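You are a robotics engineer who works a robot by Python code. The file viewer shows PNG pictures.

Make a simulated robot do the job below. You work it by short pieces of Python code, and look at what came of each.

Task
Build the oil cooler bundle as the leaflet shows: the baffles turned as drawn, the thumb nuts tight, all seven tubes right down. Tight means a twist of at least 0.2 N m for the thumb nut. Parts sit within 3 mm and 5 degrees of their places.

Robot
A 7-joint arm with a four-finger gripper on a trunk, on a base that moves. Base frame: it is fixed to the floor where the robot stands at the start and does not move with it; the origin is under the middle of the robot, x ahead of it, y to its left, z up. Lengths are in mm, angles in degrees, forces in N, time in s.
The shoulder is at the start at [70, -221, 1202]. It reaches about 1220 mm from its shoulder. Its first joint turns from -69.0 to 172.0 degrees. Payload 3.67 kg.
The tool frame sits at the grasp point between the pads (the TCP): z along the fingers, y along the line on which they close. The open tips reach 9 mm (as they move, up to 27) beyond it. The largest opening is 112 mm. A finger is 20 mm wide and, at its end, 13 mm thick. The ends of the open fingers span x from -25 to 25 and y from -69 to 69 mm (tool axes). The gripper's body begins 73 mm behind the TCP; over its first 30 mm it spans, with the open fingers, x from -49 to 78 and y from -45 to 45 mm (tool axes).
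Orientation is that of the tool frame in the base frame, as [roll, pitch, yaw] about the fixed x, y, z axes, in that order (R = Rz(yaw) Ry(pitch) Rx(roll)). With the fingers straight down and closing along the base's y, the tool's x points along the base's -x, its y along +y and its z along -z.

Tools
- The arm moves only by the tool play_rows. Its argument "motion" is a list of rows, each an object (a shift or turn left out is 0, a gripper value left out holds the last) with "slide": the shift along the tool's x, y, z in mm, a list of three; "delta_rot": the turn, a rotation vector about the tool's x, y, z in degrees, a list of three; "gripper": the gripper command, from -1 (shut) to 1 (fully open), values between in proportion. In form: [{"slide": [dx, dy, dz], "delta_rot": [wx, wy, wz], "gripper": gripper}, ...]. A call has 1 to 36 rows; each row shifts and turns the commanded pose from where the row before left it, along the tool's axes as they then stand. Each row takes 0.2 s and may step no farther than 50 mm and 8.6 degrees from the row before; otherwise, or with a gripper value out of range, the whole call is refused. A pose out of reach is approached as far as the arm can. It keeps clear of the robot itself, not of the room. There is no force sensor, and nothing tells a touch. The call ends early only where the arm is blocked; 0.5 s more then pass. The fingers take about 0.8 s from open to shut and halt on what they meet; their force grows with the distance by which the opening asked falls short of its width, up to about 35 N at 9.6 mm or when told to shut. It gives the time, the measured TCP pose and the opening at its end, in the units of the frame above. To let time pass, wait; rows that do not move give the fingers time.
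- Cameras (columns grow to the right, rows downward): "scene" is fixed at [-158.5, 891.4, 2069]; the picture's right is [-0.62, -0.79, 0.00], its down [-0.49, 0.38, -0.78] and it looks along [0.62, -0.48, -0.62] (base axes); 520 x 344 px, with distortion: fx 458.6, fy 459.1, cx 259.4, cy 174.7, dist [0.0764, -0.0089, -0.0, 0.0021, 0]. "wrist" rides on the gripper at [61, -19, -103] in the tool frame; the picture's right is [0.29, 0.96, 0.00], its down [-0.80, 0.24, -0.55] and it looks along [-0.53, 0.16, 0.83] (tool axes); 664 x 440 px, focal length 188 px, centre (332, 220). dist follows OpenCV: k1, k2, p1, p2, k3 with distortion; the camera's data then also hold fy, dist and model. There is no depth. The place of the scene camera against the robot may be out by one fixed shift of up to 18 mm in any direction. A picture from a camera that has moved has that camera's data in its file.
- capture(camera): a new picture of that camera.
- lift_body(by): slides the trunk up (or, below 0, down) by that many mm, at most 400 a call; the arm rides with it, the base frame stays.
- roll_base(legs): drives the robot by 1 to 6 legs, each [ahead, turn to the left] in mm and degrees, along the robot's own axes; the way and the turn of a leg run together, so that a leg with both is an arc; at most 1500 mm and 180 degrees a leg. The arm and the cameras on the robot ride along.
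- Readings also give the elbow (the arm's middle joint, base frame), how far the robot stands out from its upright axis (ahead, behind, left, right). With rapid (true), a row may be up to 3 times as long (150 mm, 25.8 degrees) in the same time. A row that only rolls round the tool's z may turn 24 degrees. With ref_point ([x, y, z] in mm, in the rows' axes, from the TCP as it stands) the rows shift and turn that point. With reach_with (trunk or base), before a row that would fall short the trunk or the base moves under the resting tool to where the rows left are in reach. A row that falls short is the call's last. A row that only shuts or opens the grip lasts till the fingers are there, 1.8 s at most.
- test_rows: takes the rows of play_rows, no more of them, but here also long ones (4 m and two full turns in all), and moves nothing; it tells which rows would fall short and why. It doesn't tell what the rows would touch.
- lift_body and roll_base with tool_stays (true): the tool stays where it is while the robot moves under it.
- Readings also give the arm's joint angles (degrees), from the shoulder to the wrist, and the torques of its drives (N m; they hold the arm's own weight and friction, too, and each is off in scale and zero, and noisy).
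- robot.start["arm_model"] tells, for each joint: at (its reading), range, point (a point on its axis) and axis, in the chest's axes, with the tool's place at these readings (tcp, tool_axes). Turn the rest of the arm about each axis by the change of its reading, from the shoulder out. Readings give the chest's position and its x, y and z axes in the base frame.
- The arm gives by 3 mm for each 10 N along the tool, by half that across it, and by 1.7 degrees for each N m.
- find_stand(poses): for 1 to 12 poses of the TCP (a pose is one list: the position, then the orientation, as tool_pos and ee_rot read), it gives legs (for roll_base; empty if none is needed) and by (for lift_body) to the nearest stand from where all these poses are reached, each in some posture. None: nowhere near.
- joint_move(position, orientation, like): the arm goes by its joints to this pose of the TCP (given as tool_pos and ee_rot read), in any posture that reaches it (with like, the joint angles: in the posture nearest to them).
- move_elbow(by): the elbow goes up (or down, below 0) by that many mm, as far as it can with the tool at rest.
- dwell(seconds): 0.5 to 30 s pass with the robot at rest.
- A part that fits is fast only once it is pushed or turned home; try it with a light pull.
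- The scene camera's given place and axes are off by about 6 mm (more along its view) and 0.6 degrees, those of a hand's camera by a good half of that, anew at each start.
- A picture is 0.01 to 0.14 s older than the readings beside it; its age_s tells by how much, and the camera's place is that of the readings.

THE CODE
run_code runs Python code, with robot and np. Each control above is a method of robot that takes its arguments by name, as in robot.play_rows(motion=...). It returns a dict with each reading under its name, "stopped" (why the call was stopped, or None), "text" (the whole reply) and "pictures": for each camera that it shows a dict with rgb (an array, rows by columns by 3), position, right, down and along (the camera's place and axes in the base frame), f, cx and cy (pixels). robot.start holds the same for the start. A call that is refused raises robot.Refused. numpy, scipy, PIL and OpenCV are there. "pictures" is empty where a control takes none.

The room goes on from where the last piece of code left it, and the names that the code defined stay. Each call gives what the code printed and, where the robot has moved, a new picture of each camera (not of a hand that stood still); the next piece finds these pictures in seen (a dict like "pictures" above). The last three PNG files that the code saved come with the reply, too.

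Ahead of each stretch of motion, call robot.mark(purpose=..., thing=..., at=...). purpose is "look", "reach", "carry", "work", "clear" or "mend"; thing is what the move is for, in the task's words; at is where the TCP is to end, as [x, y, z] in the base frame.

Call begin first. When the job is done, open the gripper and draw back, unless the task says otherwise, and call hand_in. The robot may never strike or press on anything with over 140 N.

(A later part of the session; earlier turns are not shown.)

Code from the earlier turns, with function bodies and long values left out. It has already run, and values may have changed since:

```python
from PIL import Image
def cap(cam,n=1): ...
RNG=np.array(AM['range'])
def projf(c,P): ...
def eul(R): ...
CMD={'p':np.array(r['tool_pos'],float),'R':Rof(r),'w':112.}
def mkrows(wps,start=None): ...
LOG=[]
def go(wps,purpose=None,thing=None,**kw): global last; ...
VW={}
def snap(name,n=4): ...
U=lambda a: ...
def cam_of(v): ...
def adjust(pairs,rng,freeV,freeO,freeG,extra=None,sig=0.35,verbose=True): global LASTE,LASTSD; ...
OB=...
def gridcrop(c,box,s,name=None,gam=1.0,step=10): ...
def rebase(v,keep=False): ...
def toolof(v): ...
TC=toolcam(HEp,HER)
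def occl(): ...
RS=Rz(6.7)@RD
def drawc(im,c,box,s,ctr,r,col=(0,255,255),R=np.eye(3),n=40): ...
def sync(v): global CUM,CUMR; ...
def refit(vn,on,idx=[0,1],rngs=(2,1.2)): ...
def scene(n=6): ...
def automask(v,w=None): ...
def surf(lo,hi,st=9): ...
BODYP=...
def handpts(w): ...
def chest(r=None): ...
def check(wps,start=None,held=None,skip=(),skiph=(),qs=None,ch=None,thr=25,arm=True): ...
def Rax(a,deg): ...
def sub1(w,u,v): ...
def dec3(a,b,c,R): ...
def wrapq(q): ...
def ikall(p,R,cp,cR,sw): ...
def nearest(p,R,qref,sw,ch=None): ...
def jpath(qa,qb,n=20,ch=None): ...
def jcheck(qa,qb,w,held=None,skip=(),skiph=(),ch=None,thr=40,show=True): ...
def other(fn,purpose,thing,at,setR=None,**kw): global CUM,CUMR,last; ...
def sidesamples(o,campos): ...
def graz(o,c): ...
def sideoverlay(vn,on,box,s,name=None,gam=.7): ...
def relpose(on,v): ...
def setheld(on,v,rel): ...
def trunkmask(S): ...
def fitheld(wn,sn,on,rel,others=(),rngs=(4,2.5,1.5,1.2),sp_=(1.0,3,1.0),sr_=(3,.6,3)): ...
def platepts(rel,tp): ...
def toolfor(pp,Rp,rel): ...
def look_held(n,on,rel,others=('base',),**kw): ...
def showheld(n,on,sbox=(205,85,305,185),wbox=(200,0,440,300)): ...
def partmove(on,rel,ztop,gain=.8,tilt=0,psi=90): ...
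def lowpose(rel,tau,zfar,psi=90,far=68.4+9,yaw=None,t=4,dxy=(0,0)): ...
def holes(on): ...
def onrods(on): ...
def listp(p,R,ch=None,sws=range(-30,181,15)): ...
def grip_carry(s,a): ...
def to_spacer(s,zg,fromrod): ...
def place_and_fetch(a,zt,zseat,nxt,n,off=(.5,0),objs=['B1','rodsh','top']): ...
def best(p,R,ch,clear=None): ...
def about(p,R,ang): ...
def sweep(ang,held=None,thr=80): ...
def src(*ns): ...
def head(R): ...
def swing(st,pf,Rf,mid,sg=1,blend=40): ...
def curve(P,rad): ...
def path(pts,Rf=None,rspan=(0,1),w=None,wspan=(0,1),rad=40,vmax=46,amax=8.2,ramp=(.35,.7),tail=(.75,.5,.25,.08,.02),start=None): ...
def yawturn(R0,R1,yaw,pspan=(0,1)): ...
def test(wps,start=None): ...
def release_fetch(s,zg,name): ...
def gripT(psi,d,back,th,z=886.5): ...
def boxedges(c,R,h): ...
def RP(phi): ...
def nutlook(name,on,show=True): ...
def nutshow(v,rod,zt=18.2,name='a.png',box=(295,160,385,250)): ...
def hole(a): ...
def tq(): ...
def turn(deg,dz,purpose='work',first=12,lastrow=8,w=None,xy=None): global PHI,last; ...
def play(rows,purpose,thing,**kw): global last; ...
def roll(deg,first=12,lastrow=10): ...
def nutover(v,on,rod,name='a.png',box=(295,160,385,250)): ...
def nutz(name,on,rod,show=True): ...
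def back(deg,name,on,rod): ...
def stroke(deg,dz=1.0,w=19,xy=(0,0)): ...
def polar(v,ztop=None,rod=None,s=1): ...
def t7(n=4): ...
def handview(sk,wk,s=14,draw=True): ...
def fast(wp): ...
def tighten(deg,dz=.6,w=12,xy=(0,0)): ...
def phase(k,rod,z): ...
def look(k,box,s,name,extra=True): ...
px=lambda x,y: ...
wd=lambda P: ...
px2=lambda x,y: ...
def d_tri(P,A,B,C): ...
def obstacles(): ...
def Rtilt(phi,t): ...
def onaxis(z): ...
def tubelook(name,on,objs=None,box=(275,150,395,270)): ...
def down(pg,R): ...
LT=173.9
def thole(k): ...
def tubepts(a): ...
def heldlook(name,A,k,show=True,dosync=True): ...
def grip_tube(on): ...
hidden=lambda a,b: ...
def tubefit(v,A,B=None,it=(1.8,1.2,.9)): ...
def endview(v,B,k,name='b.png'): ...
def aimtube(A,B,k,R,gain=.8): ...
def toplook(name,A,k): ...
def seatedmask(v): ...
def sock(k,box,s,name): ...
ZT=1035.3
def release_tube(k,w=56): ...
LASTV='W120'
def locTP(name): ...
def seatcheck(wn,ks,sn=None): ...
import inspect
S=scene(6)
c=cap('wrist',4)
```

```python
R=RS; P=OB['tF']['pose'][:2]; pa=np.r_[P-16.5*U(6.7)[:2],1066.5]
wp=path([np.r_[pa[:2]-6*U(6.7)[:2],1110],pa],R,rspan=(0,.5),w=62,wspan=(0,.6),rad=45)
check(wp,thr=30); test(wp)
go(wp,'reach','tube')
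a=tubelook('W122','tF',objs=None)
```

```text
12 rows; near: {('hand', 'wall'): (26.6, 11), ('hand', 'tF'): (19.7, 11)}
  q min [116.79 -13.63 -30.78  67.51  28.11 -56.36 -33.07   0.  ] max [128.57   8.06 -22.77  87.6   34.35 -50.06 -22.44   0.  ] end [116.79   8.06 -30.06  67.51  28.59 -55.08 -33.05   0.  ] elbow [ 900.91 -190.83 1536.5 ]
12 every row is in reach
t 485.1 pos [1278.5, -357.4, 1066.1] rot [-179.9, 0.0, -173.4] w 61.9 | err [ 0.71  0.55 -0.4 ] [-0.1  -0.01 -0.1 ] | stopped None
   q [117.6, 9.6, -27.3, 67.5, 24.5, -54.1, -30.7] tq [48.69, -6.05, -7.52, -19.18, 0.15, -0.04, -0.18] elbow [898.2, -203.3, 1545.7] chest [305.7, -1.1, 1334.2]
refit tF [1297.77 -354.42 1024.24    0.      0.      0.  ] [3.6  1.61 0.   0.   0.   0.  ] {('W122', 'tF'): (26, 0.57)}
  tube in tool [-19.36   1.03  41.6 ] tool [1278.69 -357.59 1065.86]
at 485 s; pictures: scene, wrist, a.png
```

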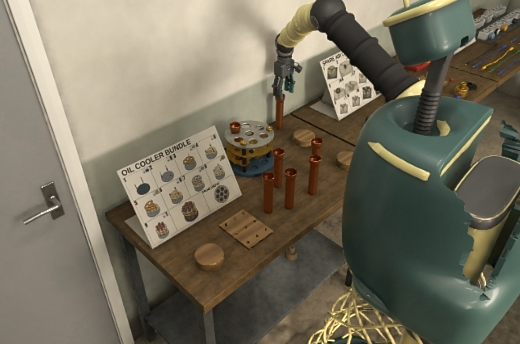

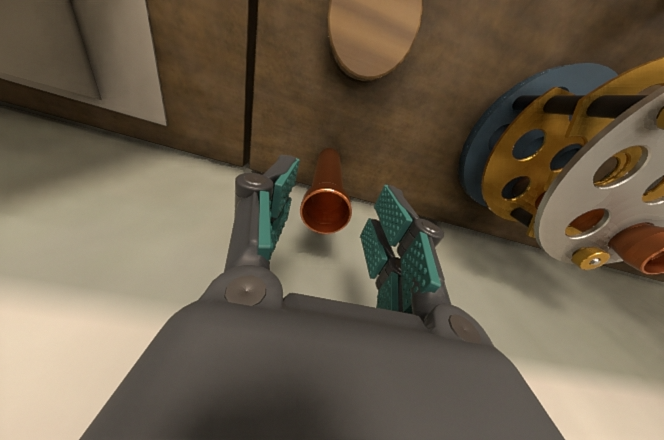

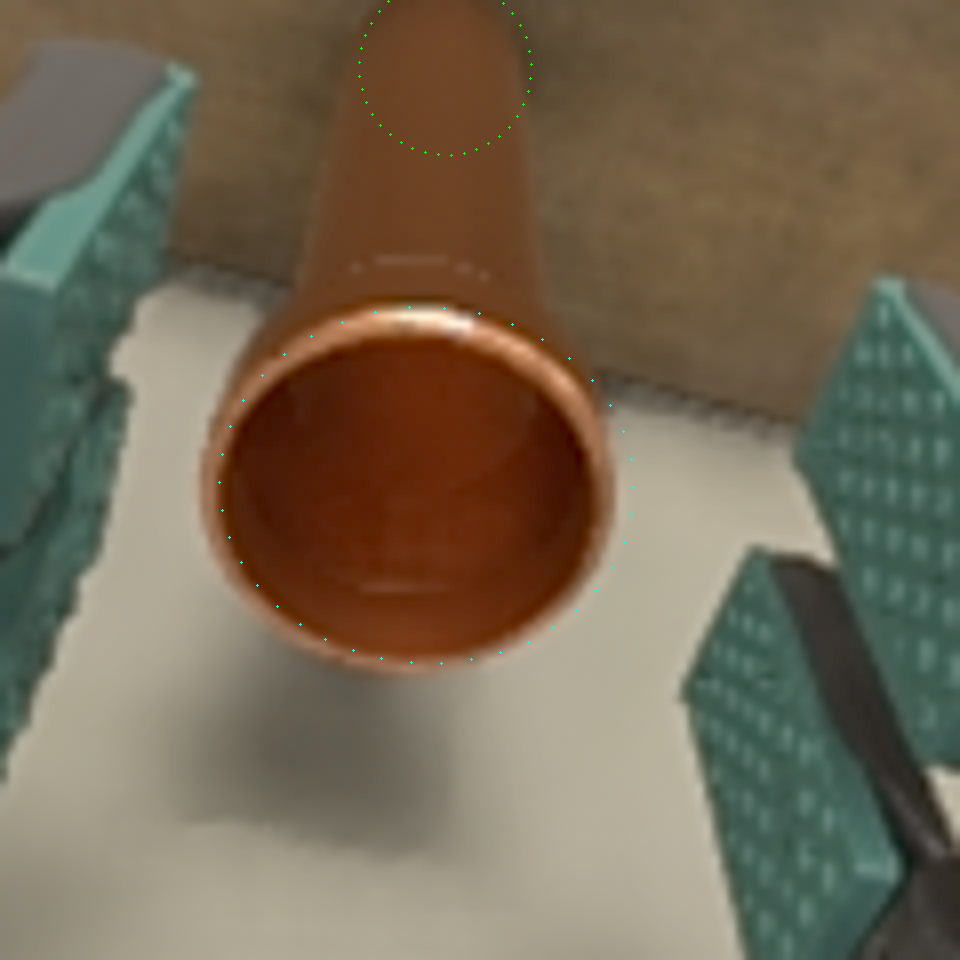

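```python
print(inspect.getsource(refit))
def lipshow(name,on,box=None,fn='a.png'):
    v=VW[name]; p,R=toolof(v); P=OB[on]['pose'][:3]; a=R.T@(P-p); c=cam_of(v); uv=projf(c,P[None])[0]
    box=box or (int(uv[0]-42),int(uv[1]-50),int(uv[0]+42),int(uv[1]+34)); im=gridcrop(v,box,10,gam=.7); drawc(im,c,box,10,P,23.3); drawc(im,c,box,10,[P[0],P[1],850.3],18,(0,255,0)); Image.fromarray(im).save(fn); print('  tube in tool',a); return a
p,R_=toolof(VW['W122']); OB['tF']['pose'][:3]=p+R_@np.array([-20.3,-1.0,41.6]); OB['tF']['pose'][2]=1024.24
refit('W122','tF',rngs=(1.5,1.2)); a=lipshow('W122','tF')
```

```text
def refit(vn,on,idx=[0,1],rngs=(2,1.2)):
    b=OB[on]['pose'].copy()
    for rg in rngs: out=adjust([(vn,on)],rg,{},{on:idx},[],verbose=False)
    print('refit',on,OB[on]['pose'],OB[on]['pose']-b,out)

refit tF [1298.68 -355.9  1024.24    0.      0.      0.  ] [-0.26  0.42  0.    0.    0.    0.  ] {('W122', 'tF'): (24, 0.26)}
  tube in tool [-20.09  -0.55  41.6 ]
at 485 s; pictures: a.png
```

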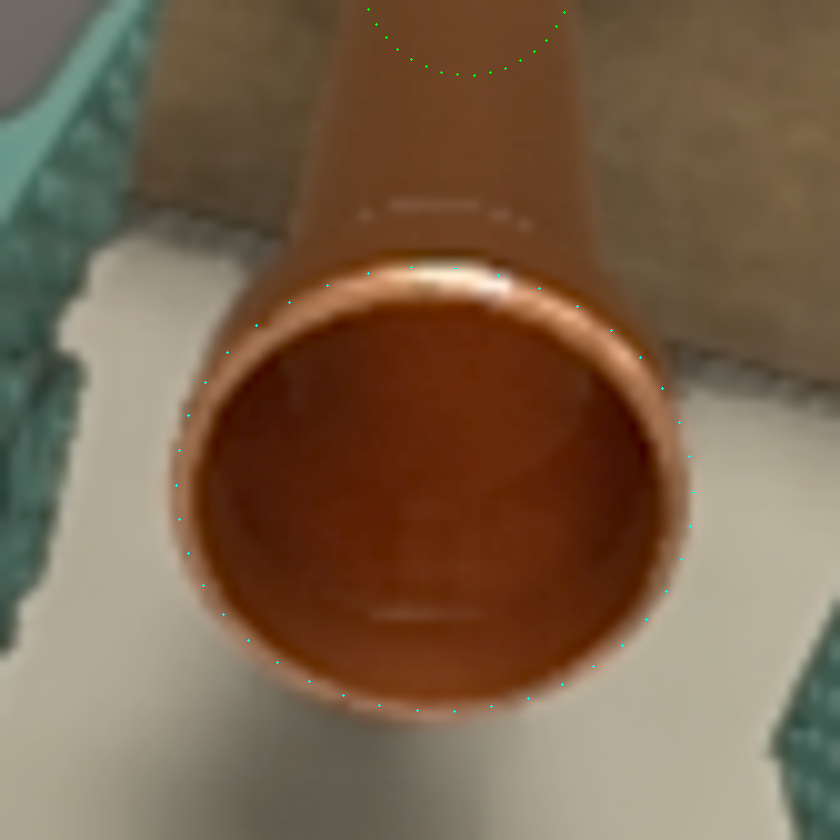

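```python
P=OB['tF']['pose'][:2]; pg=np.r_[P-15*U(6.7)[:2]+[0,-.4],1037.0]
down(pg,RS)
a=tubelook('W123','tF'); a=lipshow('W123','tF')
```

```text
7 rows; near: {('hand', 'tF'): (7.3, 4)}
t 486.9 pos [1284.3, -358.2, 1035.8] rot [-179.9, 0.0, -173.4] w 61.9 | err [ 0.52 -0.15 -1.2 ] [-0.1  -0.01 -0.1 ] | stopped None
   q [115.0, 10.3, -26.4, 65.6, 24.6, -53.1, -30.4] tq [49.62, -5.95, -6.39, -17.85, -0.01, 0.1, -0.28] elbow [909.5, -205.0, 1517.0] chest [305.8, -1.2, 1334.2]
refit tF [1298.77 -355.47 1024.24    0.      0.      0.  ] [0.09 0.43 0.   0.   0.   0.  ] {('W123', 'tF'): (25, 0.15)}
  tube in tool [-14.13   1.09  11.6 ] tool [1284.86 -358.14 1035.86]
  tube in tool [-14.13   1.09  11.6 ]
at 487 s; pictures: scene, wrist, a.png
```

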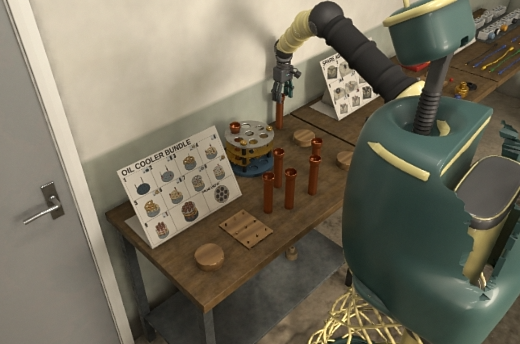

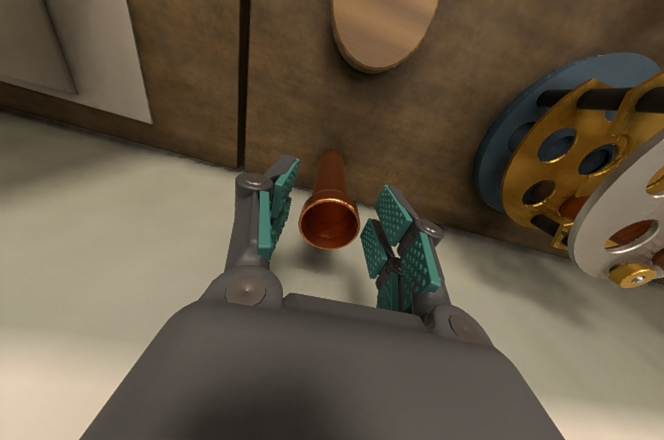

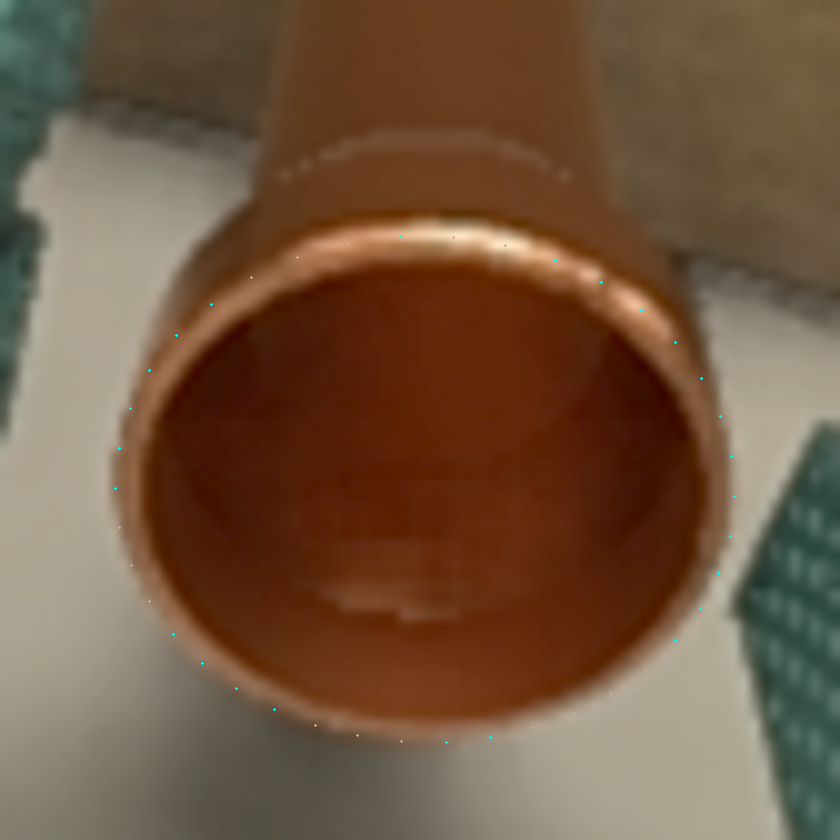

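```python
A=a.copy(); A[1]=0
grip_tube('tF')
k=5; R=RP(-58); z0=A[2]+LT; h=thole(k)-(R@A)[:2]; c=CMD['p'].copy()
wp=path([np.r_[c[:2],c[2]+50],np.r_[c[:2]+(h-c[:2])*.2,1046+z0],np.r_[h,1046+z0],np.r_[h,1015+z0]],R,rspan=(.25,.85),rad=50,vmax=42,ramp=(.2,.5,.8))
check(wp,held=tubepts(A),thr=25); test(wp)
```

```text
t 488.4 pos [1283.6, -358.8, 1036.0] rot [179.9, -0.1, -173.4] w 46.8 | err [-1.26 -0.66  0.14] [0.23 0.09 0.03] | stopped None
   q [115.1, 10.5, -26.3, 65.6, 24.5, -53.3, -30.5] tq [51.43, -6.33, -7.31, -19.09, 0.04, 0.22, -0.24] elbow [909.1, -209.6, 1520.7] chest [305.6, -1.3, 1334.2]
17 rows; near: {('hand', 'wall'): (19.5, 0), ('ball', 'wall'): (24.6, 1), ('held', 'bench'): (3.2, 0), ('held', 'N0'): (14.1, 15), ('held', 'TP'): (11.5, 16), ('held', 'S0'): (21.0, 13), ('held', 'rod0'): (23.9, 16)}
  q min [115.4   -2.18 -28.26  65.57   9.98 -61.61 -67.33   0.  ] max [136.82  10.26 -10.85  83.25  24.4  -53.42 -29.08   0.  ] end [135.43  -2.1  -10.85  83.25  11.29 -53.42 -65.52   0.  ] elbow [ 799.85 -107.63 1679.33]
17 every row is in reach
at 488 s; pictures: scene, wrist
```

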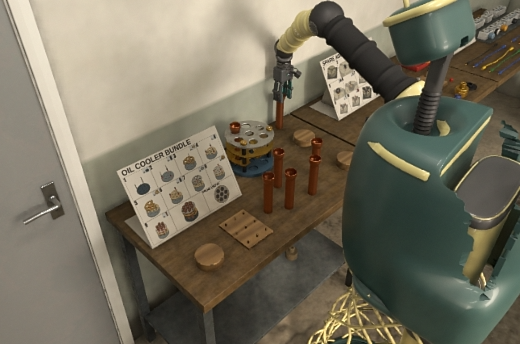

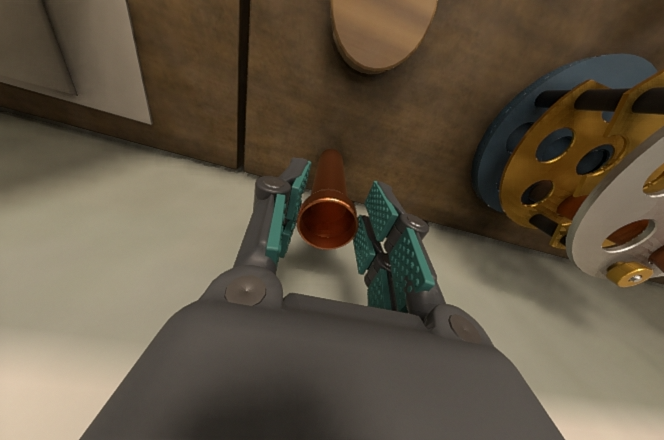

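```python
go(wp,'carry','tube')
A,B=heldlook('W124',A,k); endview(VW['W124'],B,k); print(A,B)
```

```text
t 492.3 pos [1204.5, -106.5, 1202.3] rot [179.8, 0.0, -115.1] w 46.8 | err [-2.14 -0.23  1.8 ] [0.09 0.18 0.2 ] | stopped None
   q [135.8, -2.5, -11.3, 83.8, 12.2, -53.5, -66.3] tq [48.07, -1.79, -3.03, -22.14, 0.06, -0.02, -0.2] elbow [798.1, -102.0, 1682.8] chest [305.6, -1.3, 1334.4]
W124 {('W124', 'TP'): (145, 0.13)} tool [1203.54 -106.43 1202.9 ] [ 179.81    0.03 -115.13] -cmd [-3.09 -0.16  2.4 ]
refit th [1209.8   -93.71 1191.3     0.      0.      0.  ] [ 0.29 -0.1   0.    0.    0.    0.  ] {('W124', 'th'): (41, 0.16)}
  bottom in tool [-13.58   0.14 185.5 ] r 17.55 pts 30 rms 0.32
  top in tool [-14.17  -0.31  11.6 ] | to hole: bottom [4.01 0.22] z 1017.4 top [2.87 0.21]
[-14.17  -0.31  11.6 ] [-13.58   0.14 185.5 ]
at 492 s; pictures: scene, wrist, a.png, b.png
```

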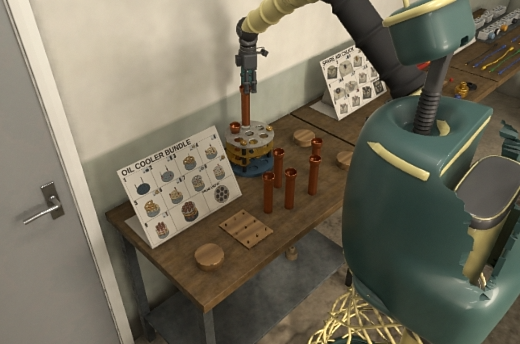

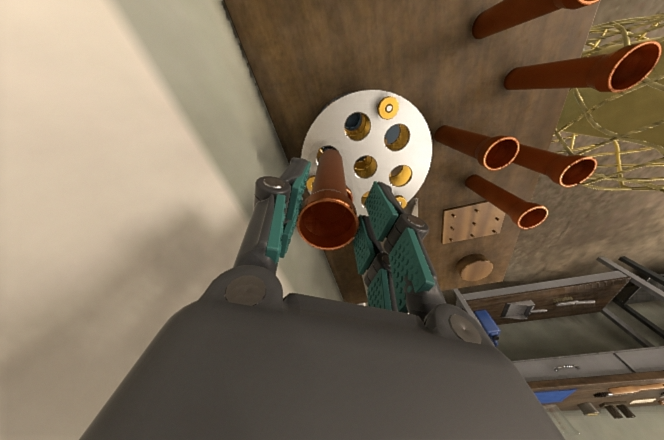

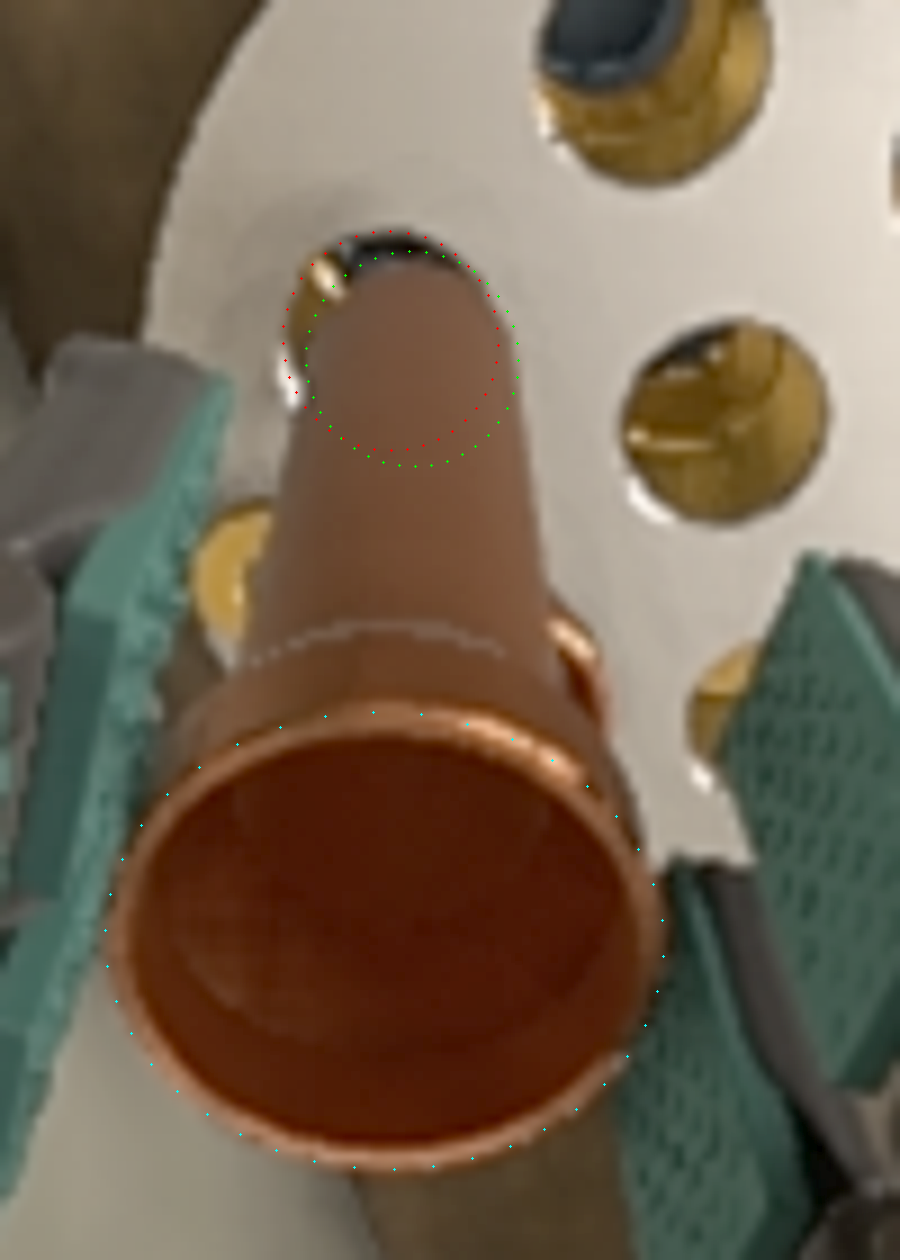

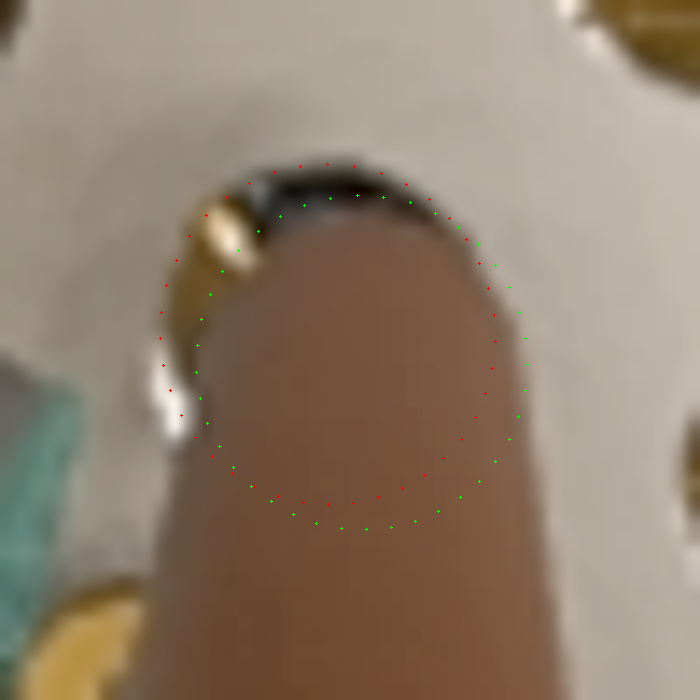

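```python
z0=A[2]+LT; q_=aimtube(A,B,k,R,gain=.85); print(q_-CMD['p'][:2])
go([dict(p=[*q_,1007.5+z0],R=R,n=2),dict(p=[*q_,994+z0],v=3.4)],'carry','tube')
v=toplook('W125',A,k)
box=(285,120,385,260); im=gridcrop(v,box,8,gam=.7); drawc(im,TC,box,8,A,23.3); drawc(im,cam_of(v),box,8,[*thole(k),1003.5],19,(255,0,0)); Image.fromarray(im).save('a.png')
```

```text
[2.77 0.42]
t 493.8 pos [1207.8, -104.9, 1178.5] rot [-179.9, 0.0, -115.2] w 46.8 | err [ 1.49  1.11 -1.  ] [-0.04 -0.09  0.1 ] | stopped None
   q [134.0, -2.3, -11.0, 83.7, 12.1, -51.6, -66.2] tq [48.59, -1.83, -3.98, -21.34, 0.16, 0.18, -0.22] elbow [809.1, -103.3, 1669.6] chest [305.8, -1.0, 1334.4]
W125 {('W125', 'TP'): (133, 0.13)} tool [1207.65 -105.75 1178.29] [ 179.98   -0.05 -115.16] -cmd [ 1.34  0.26 -1.21]
refit th [1213.94  -93.07 1166.67    0.      0.      0.  ] [-0.01 -0.    0.    0.    0.    0.  ] {('W125', 'th'): (45, 0.09)}
  top in tool [-14.16  -0.3   11.6 ] top z 1166.7 to hole [-1.26 -0.43]
at 494 s; pictures: scene, wrist, a.png
```

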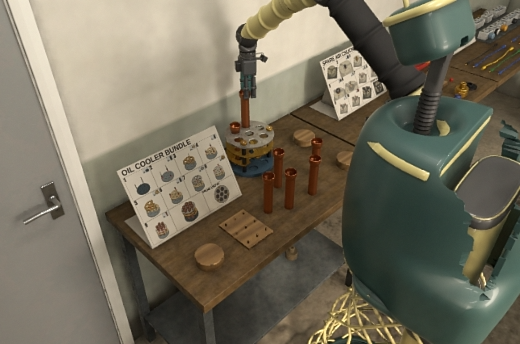

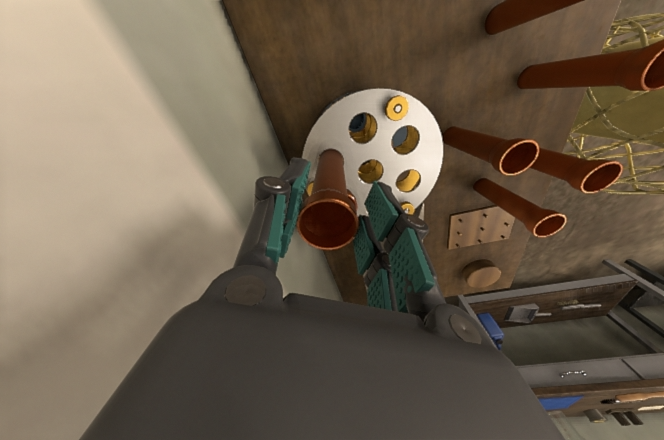

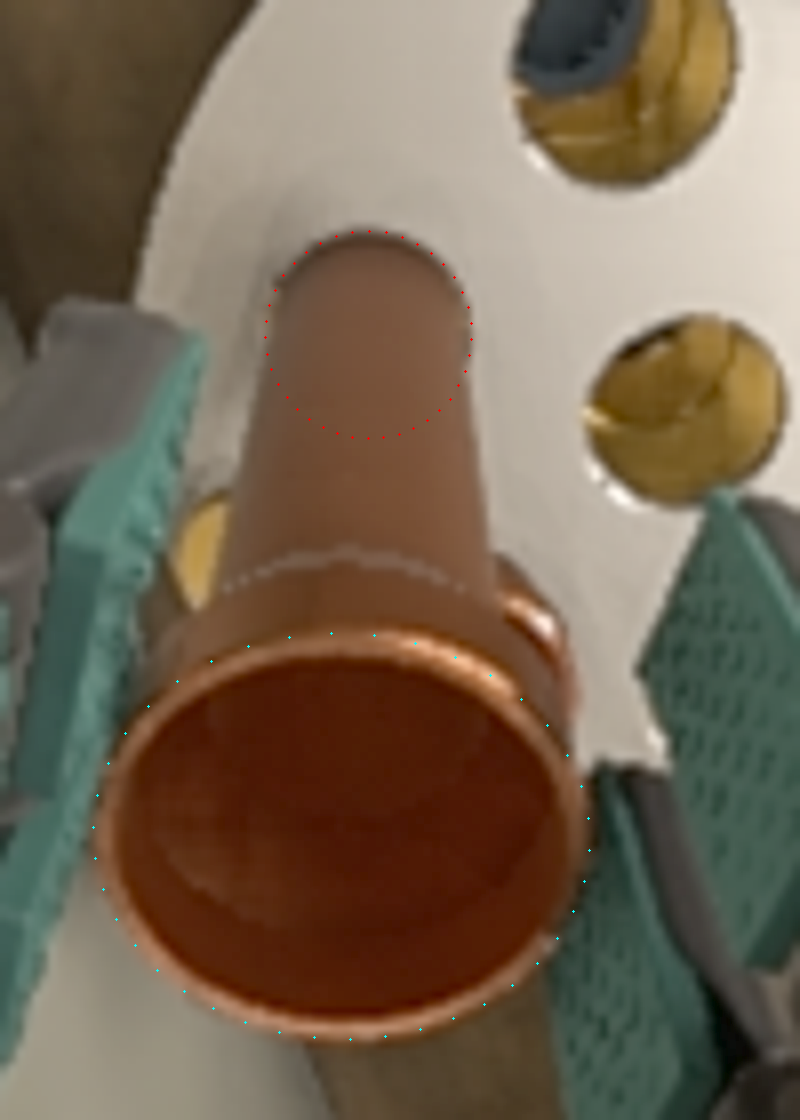

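```python
def sink(name,A,k,dxy=(0,0),dz=0):
    global LASTV
    z0=A[2]+LT; c=CMD['p'].copy(); q_=c[:2]+np.array(dxy)
    wp=path([np.r_[q_,c[2]-10],np.r_[q_,858.5+z0+dz]],None,rad=4,vmax=13,ramp=(.5,),tail=(.75,.5,.35,.25,.15,.05)); check(wp,thr=14,arm=False)
    go(wp,'carry','tube'); v=toplook(name,A,k); LASTV=name; return v
v=sink('W126',A,k,(-1.0,-.3),1.0)
```

```text
15 rows; near: {}
t 497.0 pos [1204.9, -105.7, 1048.2] rot [-179.7, 0.3, -115.2] w 46.8 | err [-0.41  0.61  3.2 ] [ 0.14 -0.4   0.1 ] | stopped None
   q [125.0, -1.0, -9.4, 84.2, 12.7, -41.5, -66.7] tq [40.63, -1.45, -0.89, -12.3, -0.02, -0.18, -0.17] elbow [859.0, -103.9, 1605.2] chest [305.8, -1.0, 1335.6]
W126 {('W126', 'TP'): (114, 0.24)} tool [1205.66 -106.51 1048.18] [-179.62    0.32 -115.27] -cmd [ 0.34 -0.2   3.18]
refit th [1212.12  -93.7  1036.66    0.      0.      0.  ] [0.04 0.1  0.   0.   0.   0.  ] {('W126', 'th'): (47, 0.11)}
  top in tool [-14.28  -0.3   11.6 ] top z 1036.7 to hole [0.56 0.21]
at 497 s; pictures: scene, wrist
```

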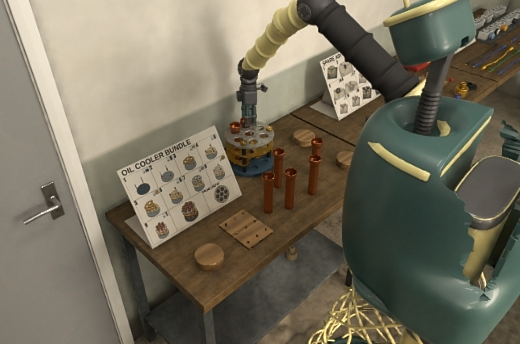

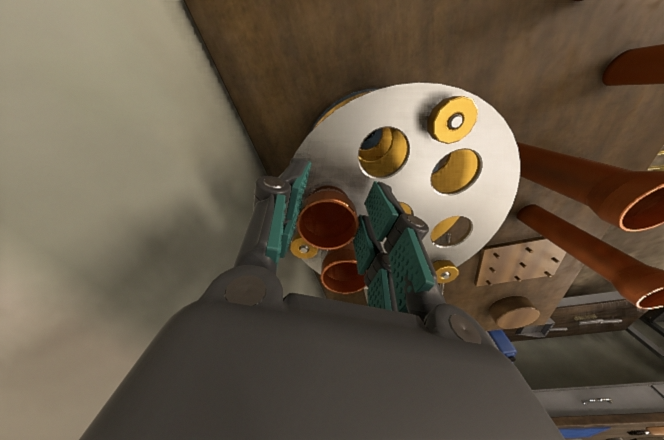

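```python
def nexttube(kdone,on,phi,wrel=56,zc=1096,dry=False,wopen=62):
    p=toolof(VW[LASTV])[0]; c=np.r_[CMD['p'][:2],p[2]-.8]; st=dict(p=c,R=CMD['R'],w=wrel); P=OB[on]['pose'][:2]
    rel=[dict(p=c,w=wrel),dict(n=2)]
    pts=[c+[0,0,22],np.r_[c[:2],zc],np.r_[P,zc],np.r_[P,1066.5]]; L=zc-c[2]+np.linalg.norm(P-c[:2])+zc-1066.5
    wp=path(pts,RP(phi),rspan=(45/L,.85),w=wopen,wspan=(40/L,40/L+.15),rad=28,ramp=(.15,.35,.7),start=st)
    if dry:
        OB['Sx']=dict(type='tube',pose=np.r_[thole(kdone),ZT,0,0,0.]); check(wp,start=st,thr=20); OB.pop('Sx'); test(rel+wp); return
    release_tube(kdone,wrel); go(wp,'reach','tube')
nexttube(5,'tD',-31,dry=True)
```

```text
12 rows; near: {('hand', 'S0'): (17.7, 0), ('hand', 'Sx'): (3.5, 0), ('hand', 'tD'): (19.9, 11)}
  q min [125.22 -10.93  -9.99  84.02  12.52 -43.88 -66.48   0.  ] max [143.64  -1.12  -4.71 121.07  28.47 -23.54 -48.66   0.  ] end [141.69 -10.27  -4.71 120.93  28.47 -23.54 -49.18   0.  ] elbow [ 739.97  -40.88 1715.21]
15 every row is in reach
at 497 s; pictures: scene, wrist
```

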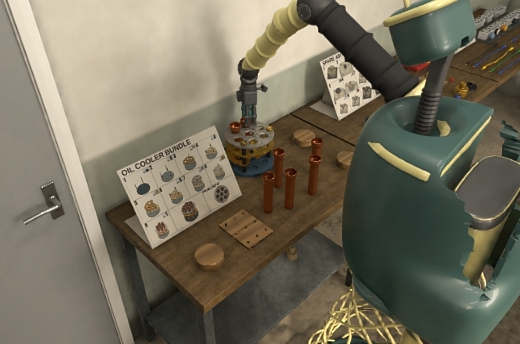

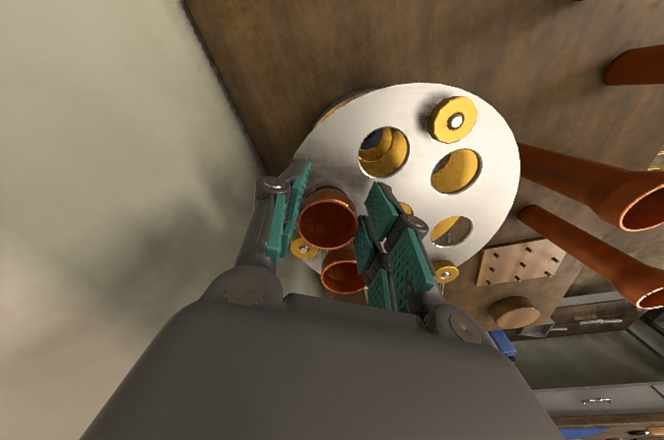

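```python
nexttube(5,'tD',-31)
def tubelook2(name,on):
    v=snap(name,8); rebase(v); automask(v); v['occl']=occl(); sync(v)
    b=OB[on]['pose'].copy(); res=[]
    for dx in(-4,-2,0,2,4):
        for dy in(-4,-2,0,2,4):
            OB[on]['pose']=b+[dx,dy,0,0,0,0]
            try:
                for rg in(2,1.3): out=adjust([(name,on)],rg,{},{on:[0,1]},[],verbose=False)
            except Exception: continue
            n_,e_=out[(name,on)]; res.append((n_/(.15+e_),n_,e_,OB[on]['pose'].copy()))
    res.sort(key=lambda x:-x[0]); OB[on]['pose']=res[0][3]; print('fits',[(r[1],r[2],(r[3]-b)[:2].round(1).tolist()) for r in res[:6]],'tool',toolof(v)[0])
    return lipshow(name,on)
a=tubelook2('W127','tD')
```

```text
t 498.4 pos [1205.7, -107.3, 1045.7] rot [-179.9, 0.2, -115.2] w 56.5 | err [ 0.39 -0.99 -1.68] [ 0.14 -0.18  0.1 ] | stopped None
   q [124.9, -1.0, -9.5, 84.2, 12.7, -41.5, -66.7] tq [48.2, -2.13, -3.03, -18.11, -0.07, -0.04, -0.21] elbow [857.9, -105.0, 1603.5] chest [305.6, -0.6, 1334.2]
t 501.3 pos [960.5, -67.8, 1063.4] rot [-180.0, 0.4, -142.3] w 61.5 | err [ 0.35 -0.03 -3.1 ] [ 0.24 -0.32  0.  ] | stopped None
   q [141.8, -10.1, -4.8, 121.2, 29.2, -23.1, -50.0] tq [35.6, 1.94, -4.67, -10.94, -0.04, -0.01, -0.18] elbow [741.4, -42.1, 1713.9] chest [305.5, -0.4, 1334.1]
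fits [(35, 0.07, [0.2, -0.1]), (39, 0.1, [0.1, -0.2]), (45, 0.14, [0.0, -0.2]), (37, 0.09, [0.1, -0.1]), (32, 0.06, [0.1, -0.0]), (41, 0.12, [0.0, -0.2])] tool [ 960.07  -68.68 1063.77]
  tube in tool [-0.4   0.51 39.54]
at 501 s; pictures: scene, wrist, a.png
```

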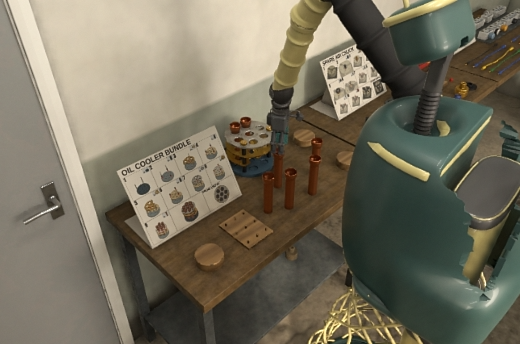

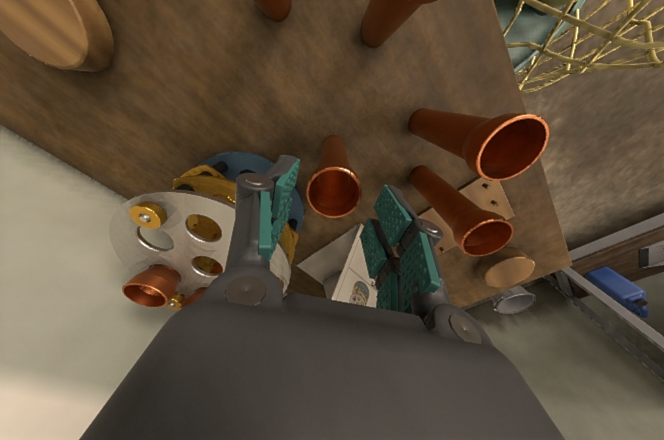

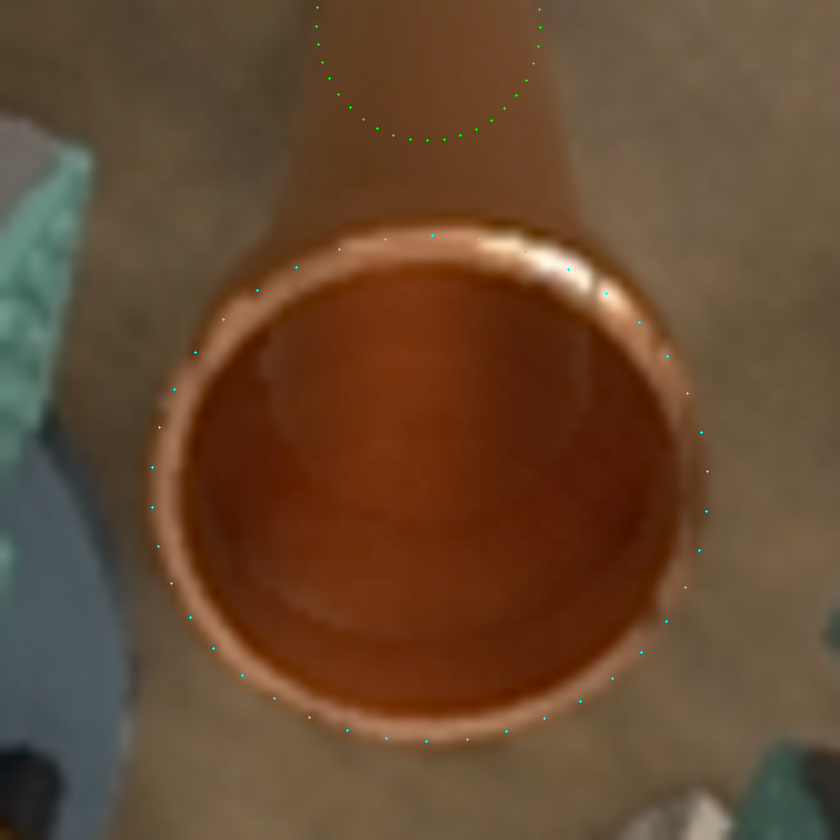

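```python
R=RP(-31); pg=np.r_[OB['tD']['pose'][:2],1038.0]
down(pg,R)
a=tubelook2('W128','tD')
```

```text
6 rows; near: {('hand', 'tD'): (8.1, 4)}
t 502.8 pos [960.6, -67.4, 1038.4] rot [-179.8, 0.1, -142.3] w 61.5 | err [0.28 0.47 0.4 ] [-0.1 -0.2 -0. ] | stopped None
   q [138.9, -9.7, -4.4, 120.5, 29.2, -20.9, -49.9] tq [36.84, 1.22, -3.09, -10.57, -0.06, -0.09, -0.28] elbow [760.0, -39.9, 1695.8] chest [305.5, -0.7, 1334.1]
fits [(37, 0.09, [0.7, 0.9]), (36, 0.09, [0.7, 0.9]), (33, 0.07, [0.7, 0.9]), (37, 0.1, [0.7, 0.9]), (36, 0.1, [0.7, 0.9]), (36, 0.1, [0.7, 0.9])] tool [ 960.65  -68.12 1038.25]
  tube in tool [-1.01  0.7  14.01]
at 503 s; pictures: scene, wrist, a.png
```

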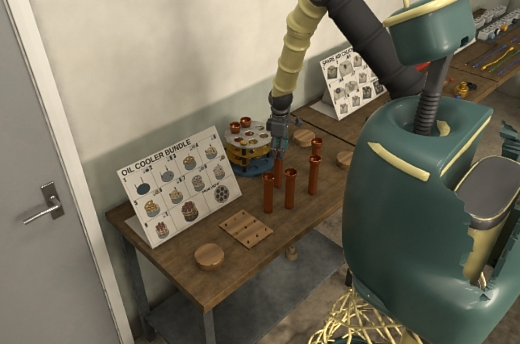

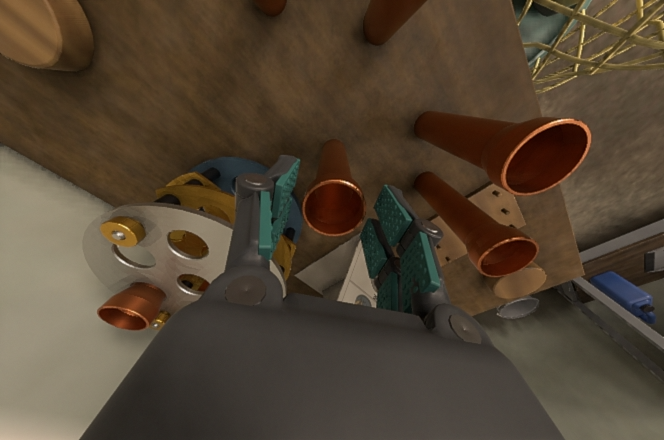

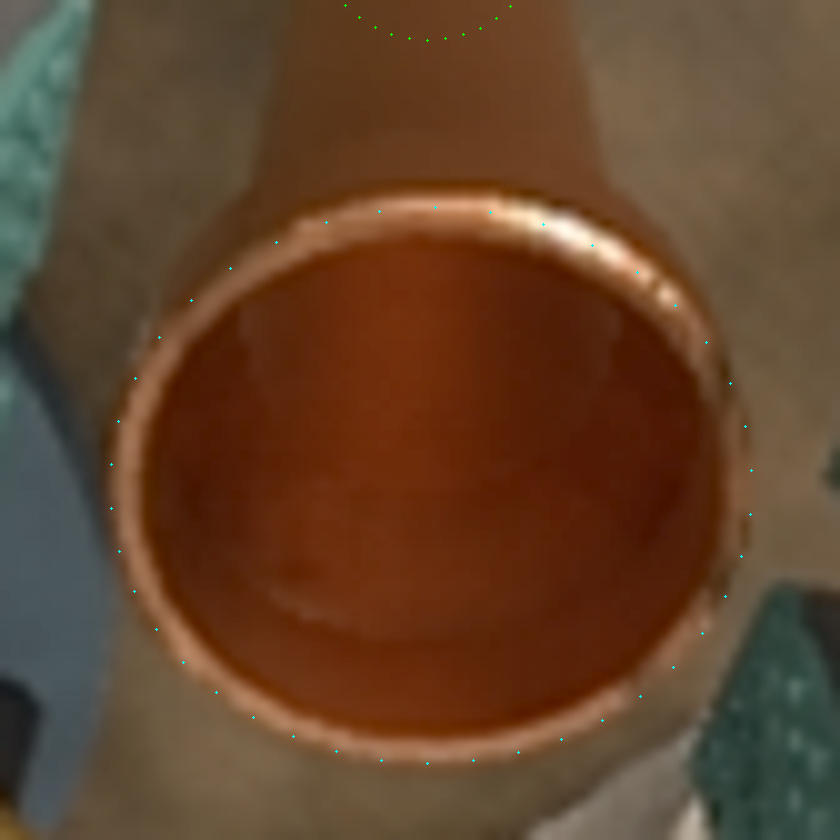

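```python
def carryplan(A,k,R,zc=1046,f0=.0,rspan=(.25,.85),rad=45):
    z0=A[2]+LT; h=thole(k)-(R@A)[:2]; c=CMD['p'].copy()
    wp=path([np.r_[c[:2],c[2]+50],np.r_[c[:2]+(h-c[:2])*f0,zc+z0],np.r_[h,zc+z0],np.r_[h,1015+z0]],R,rspan=rspan,rad=rad,vmax=42,ramp=(.2,.5,.8))
    check(wp,held=tubepts(A),thr=30); t=test(wp); return wp,t
A=np.array([-.5,0,14.0]); k=4
OB['tD']['gone']=True; wp,t=carryplan(A,k,R,f0=.1); OB['tD']['gone']=False
if 'every row' in t['text']:
    grip_tube('tD')
    go(wp,'carry','tube')
    A,B=heldlook('W129',A,k); endview(VW['W129'],B,k); print(A,B)
```

```text
15 rows; near: {('held', 'bench'): (3.2, 0), ('held', 'N240'): (14.1, 14), ('held', 'rod240'): (24.7, 12), ('held', 'S5'): (20.7, 11), ('held', 'TP'): (11.5, 14)}
  q min [138.61 -13.5  -16.79  91.11  19.69 -52.59 -49.78   0.  ] max [154.12  -6.04  -4.55 120.89  29.06 -21.68 -46.75   0.  ] end [138.61  -6.04 -16.59  91.42  19.89 -51.   -47.03   0.  ] elbow [ 771.85  -80.05 1699.78]
15 every row is in reach
t 504.6 pos [960.9, -67.4, 1038.9] rot [-179.9, 0.0, -142.3] w 45.5 | err [0.25 0.72 0.65] [ 0.09  0.02 -0.04] | stopped None
   q [138.9, -9.6, -4.4, 120.5, 29.1, -21.1, -49.9] tq [35.55, 2.17, -3.08, -10.75, -0.05, -0.01, -0.31] elbow [760.1, -41.7, 1697.2] chest [305.4, -0.5, 1334.1]
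t 507.9 pos [1164.7, -132.6, 1201.2] rot [-179.9, -0.1, -142.3] w 62.1 | err [ 1.47 -0.88 -1.7 ] [-0.14  0.02  0.  ] | stopped None
   q [139.0, -4.4, -14.8, 91.2, 16.7, -50.6, -44.7] tq [43.79, -1.7, -4.84, -18.22, 0.04, 0.07, -0.16] elbow [772.3, -92.2, 1701.7] chest [305.8, -0.6, 1333.9]
W129 {('W129', 'TP'): (105, 0.14)} tool [1164.12 -132.79 1201.89] [ 179.96   -0.06 -142.3 ] -cmd [ 0.88 -1.07 -1.01]
refit th [1164.18 -132.33 1187.89    0.      0.      0.  ] [-0.31  0.16  0.    0.    0.    0.  ] {('W129', 'th'): (14, 0.45)}
  bottom in tool [  2.17   0.73 187.9 ] r 17.96 pts 17 rms 0.16
  top in tool [-0.35  0.32 14.  ] | to hole: bottom [1.93 2.15] z 1014.0 top [-0.56  0.91]
[-0.35  0.32 14.  ] [  2.17   0.73 187.9 ]
at 508 s; pictures: scene, wrist, a.png, b.png
```

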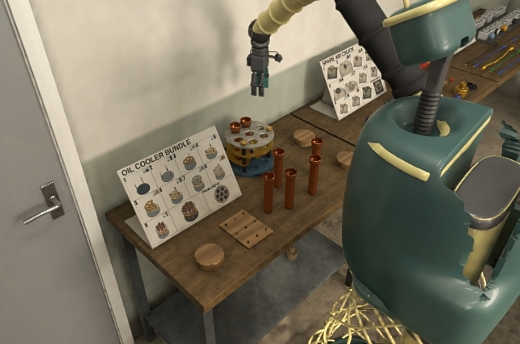

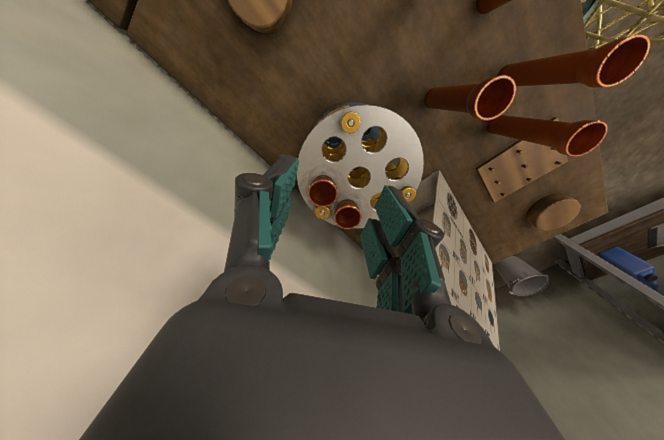

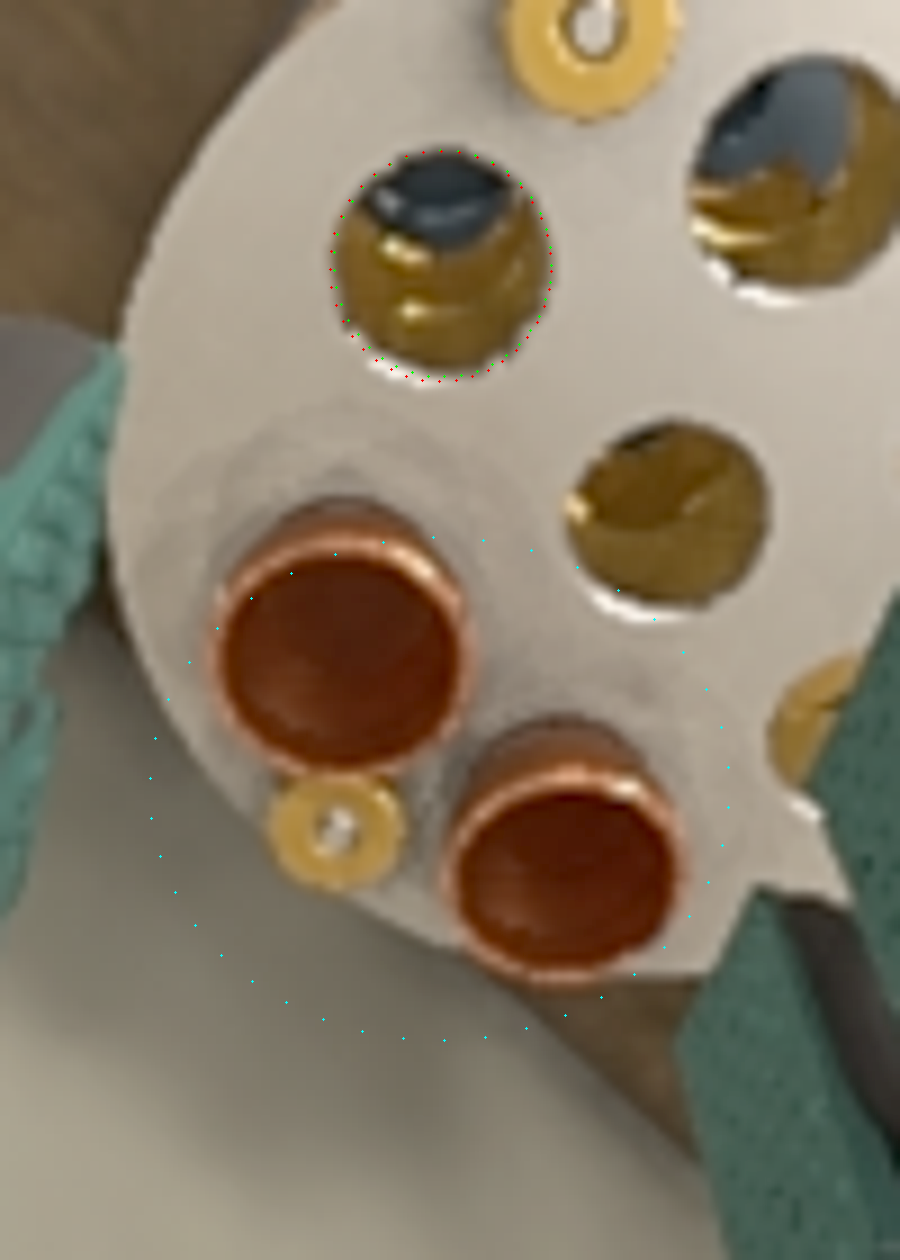

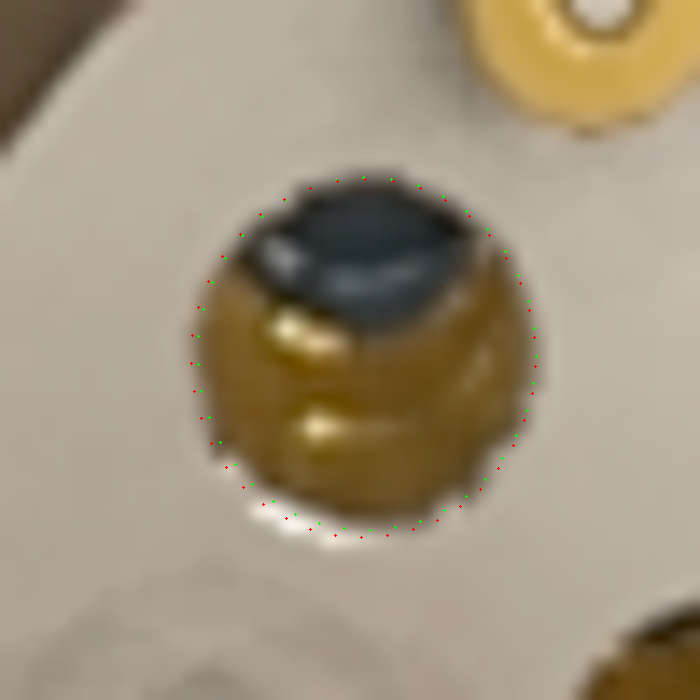

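```python
OB['tD']['gone']=False
v=locTP('W130')
for on in ['tD','tA','tB']:
    b=OB[on]['pose'].copy(); refit('W130',on,rngs=(2.5,1.5,1.2)); 
    if on!='tD': OB[on]['pose']=b
box=(410,50,540,140); im=gridcrop(v,box,8,gam=.7); P=OB['tD']['pose']; drawc(im,cam_of(v),box,8,P[:3],23.3); drawc(im,cam_of(v),box,8,[P[0],P[1],850.3],18,(0,255,0)); Image.fromarray(im).save('a.png')
seatcheck('W130',[0,5])
```

```text
W130 {('W130', 'TP'): (130, 0.14)} [ 0.01 -0.03  0.01]
refit tD [ 960.73  -67.67 1024.24    0.      0.      0.  ] [-0.31 -0.67  0.    0.    0.    0.  ] {('W130', 'tD'): (48, 0.05)}
refit tA [ 866.59   58.49 1024.24    0.      0.      0.  ] [ 0.35 -0.03  0.    0.    0.    0.  ] {('W130', 'tA'): (48, 0.09)}
refit tB [ 834.42  -20.97 1024.24    0.      0.      0.  ] [ 0.42 -0.21  0.    0.    0.    0.  ] {('W130', 'tB'): (48, 0.07)}
 hole 0 top z 1035.0 {('W130', 'S0'): (39, 0.33)}
 hole 5 top z 1035.9 {('W130', 'S5'): (45, 0.33)}
at 508 s; pictures: a.png, b.png
```

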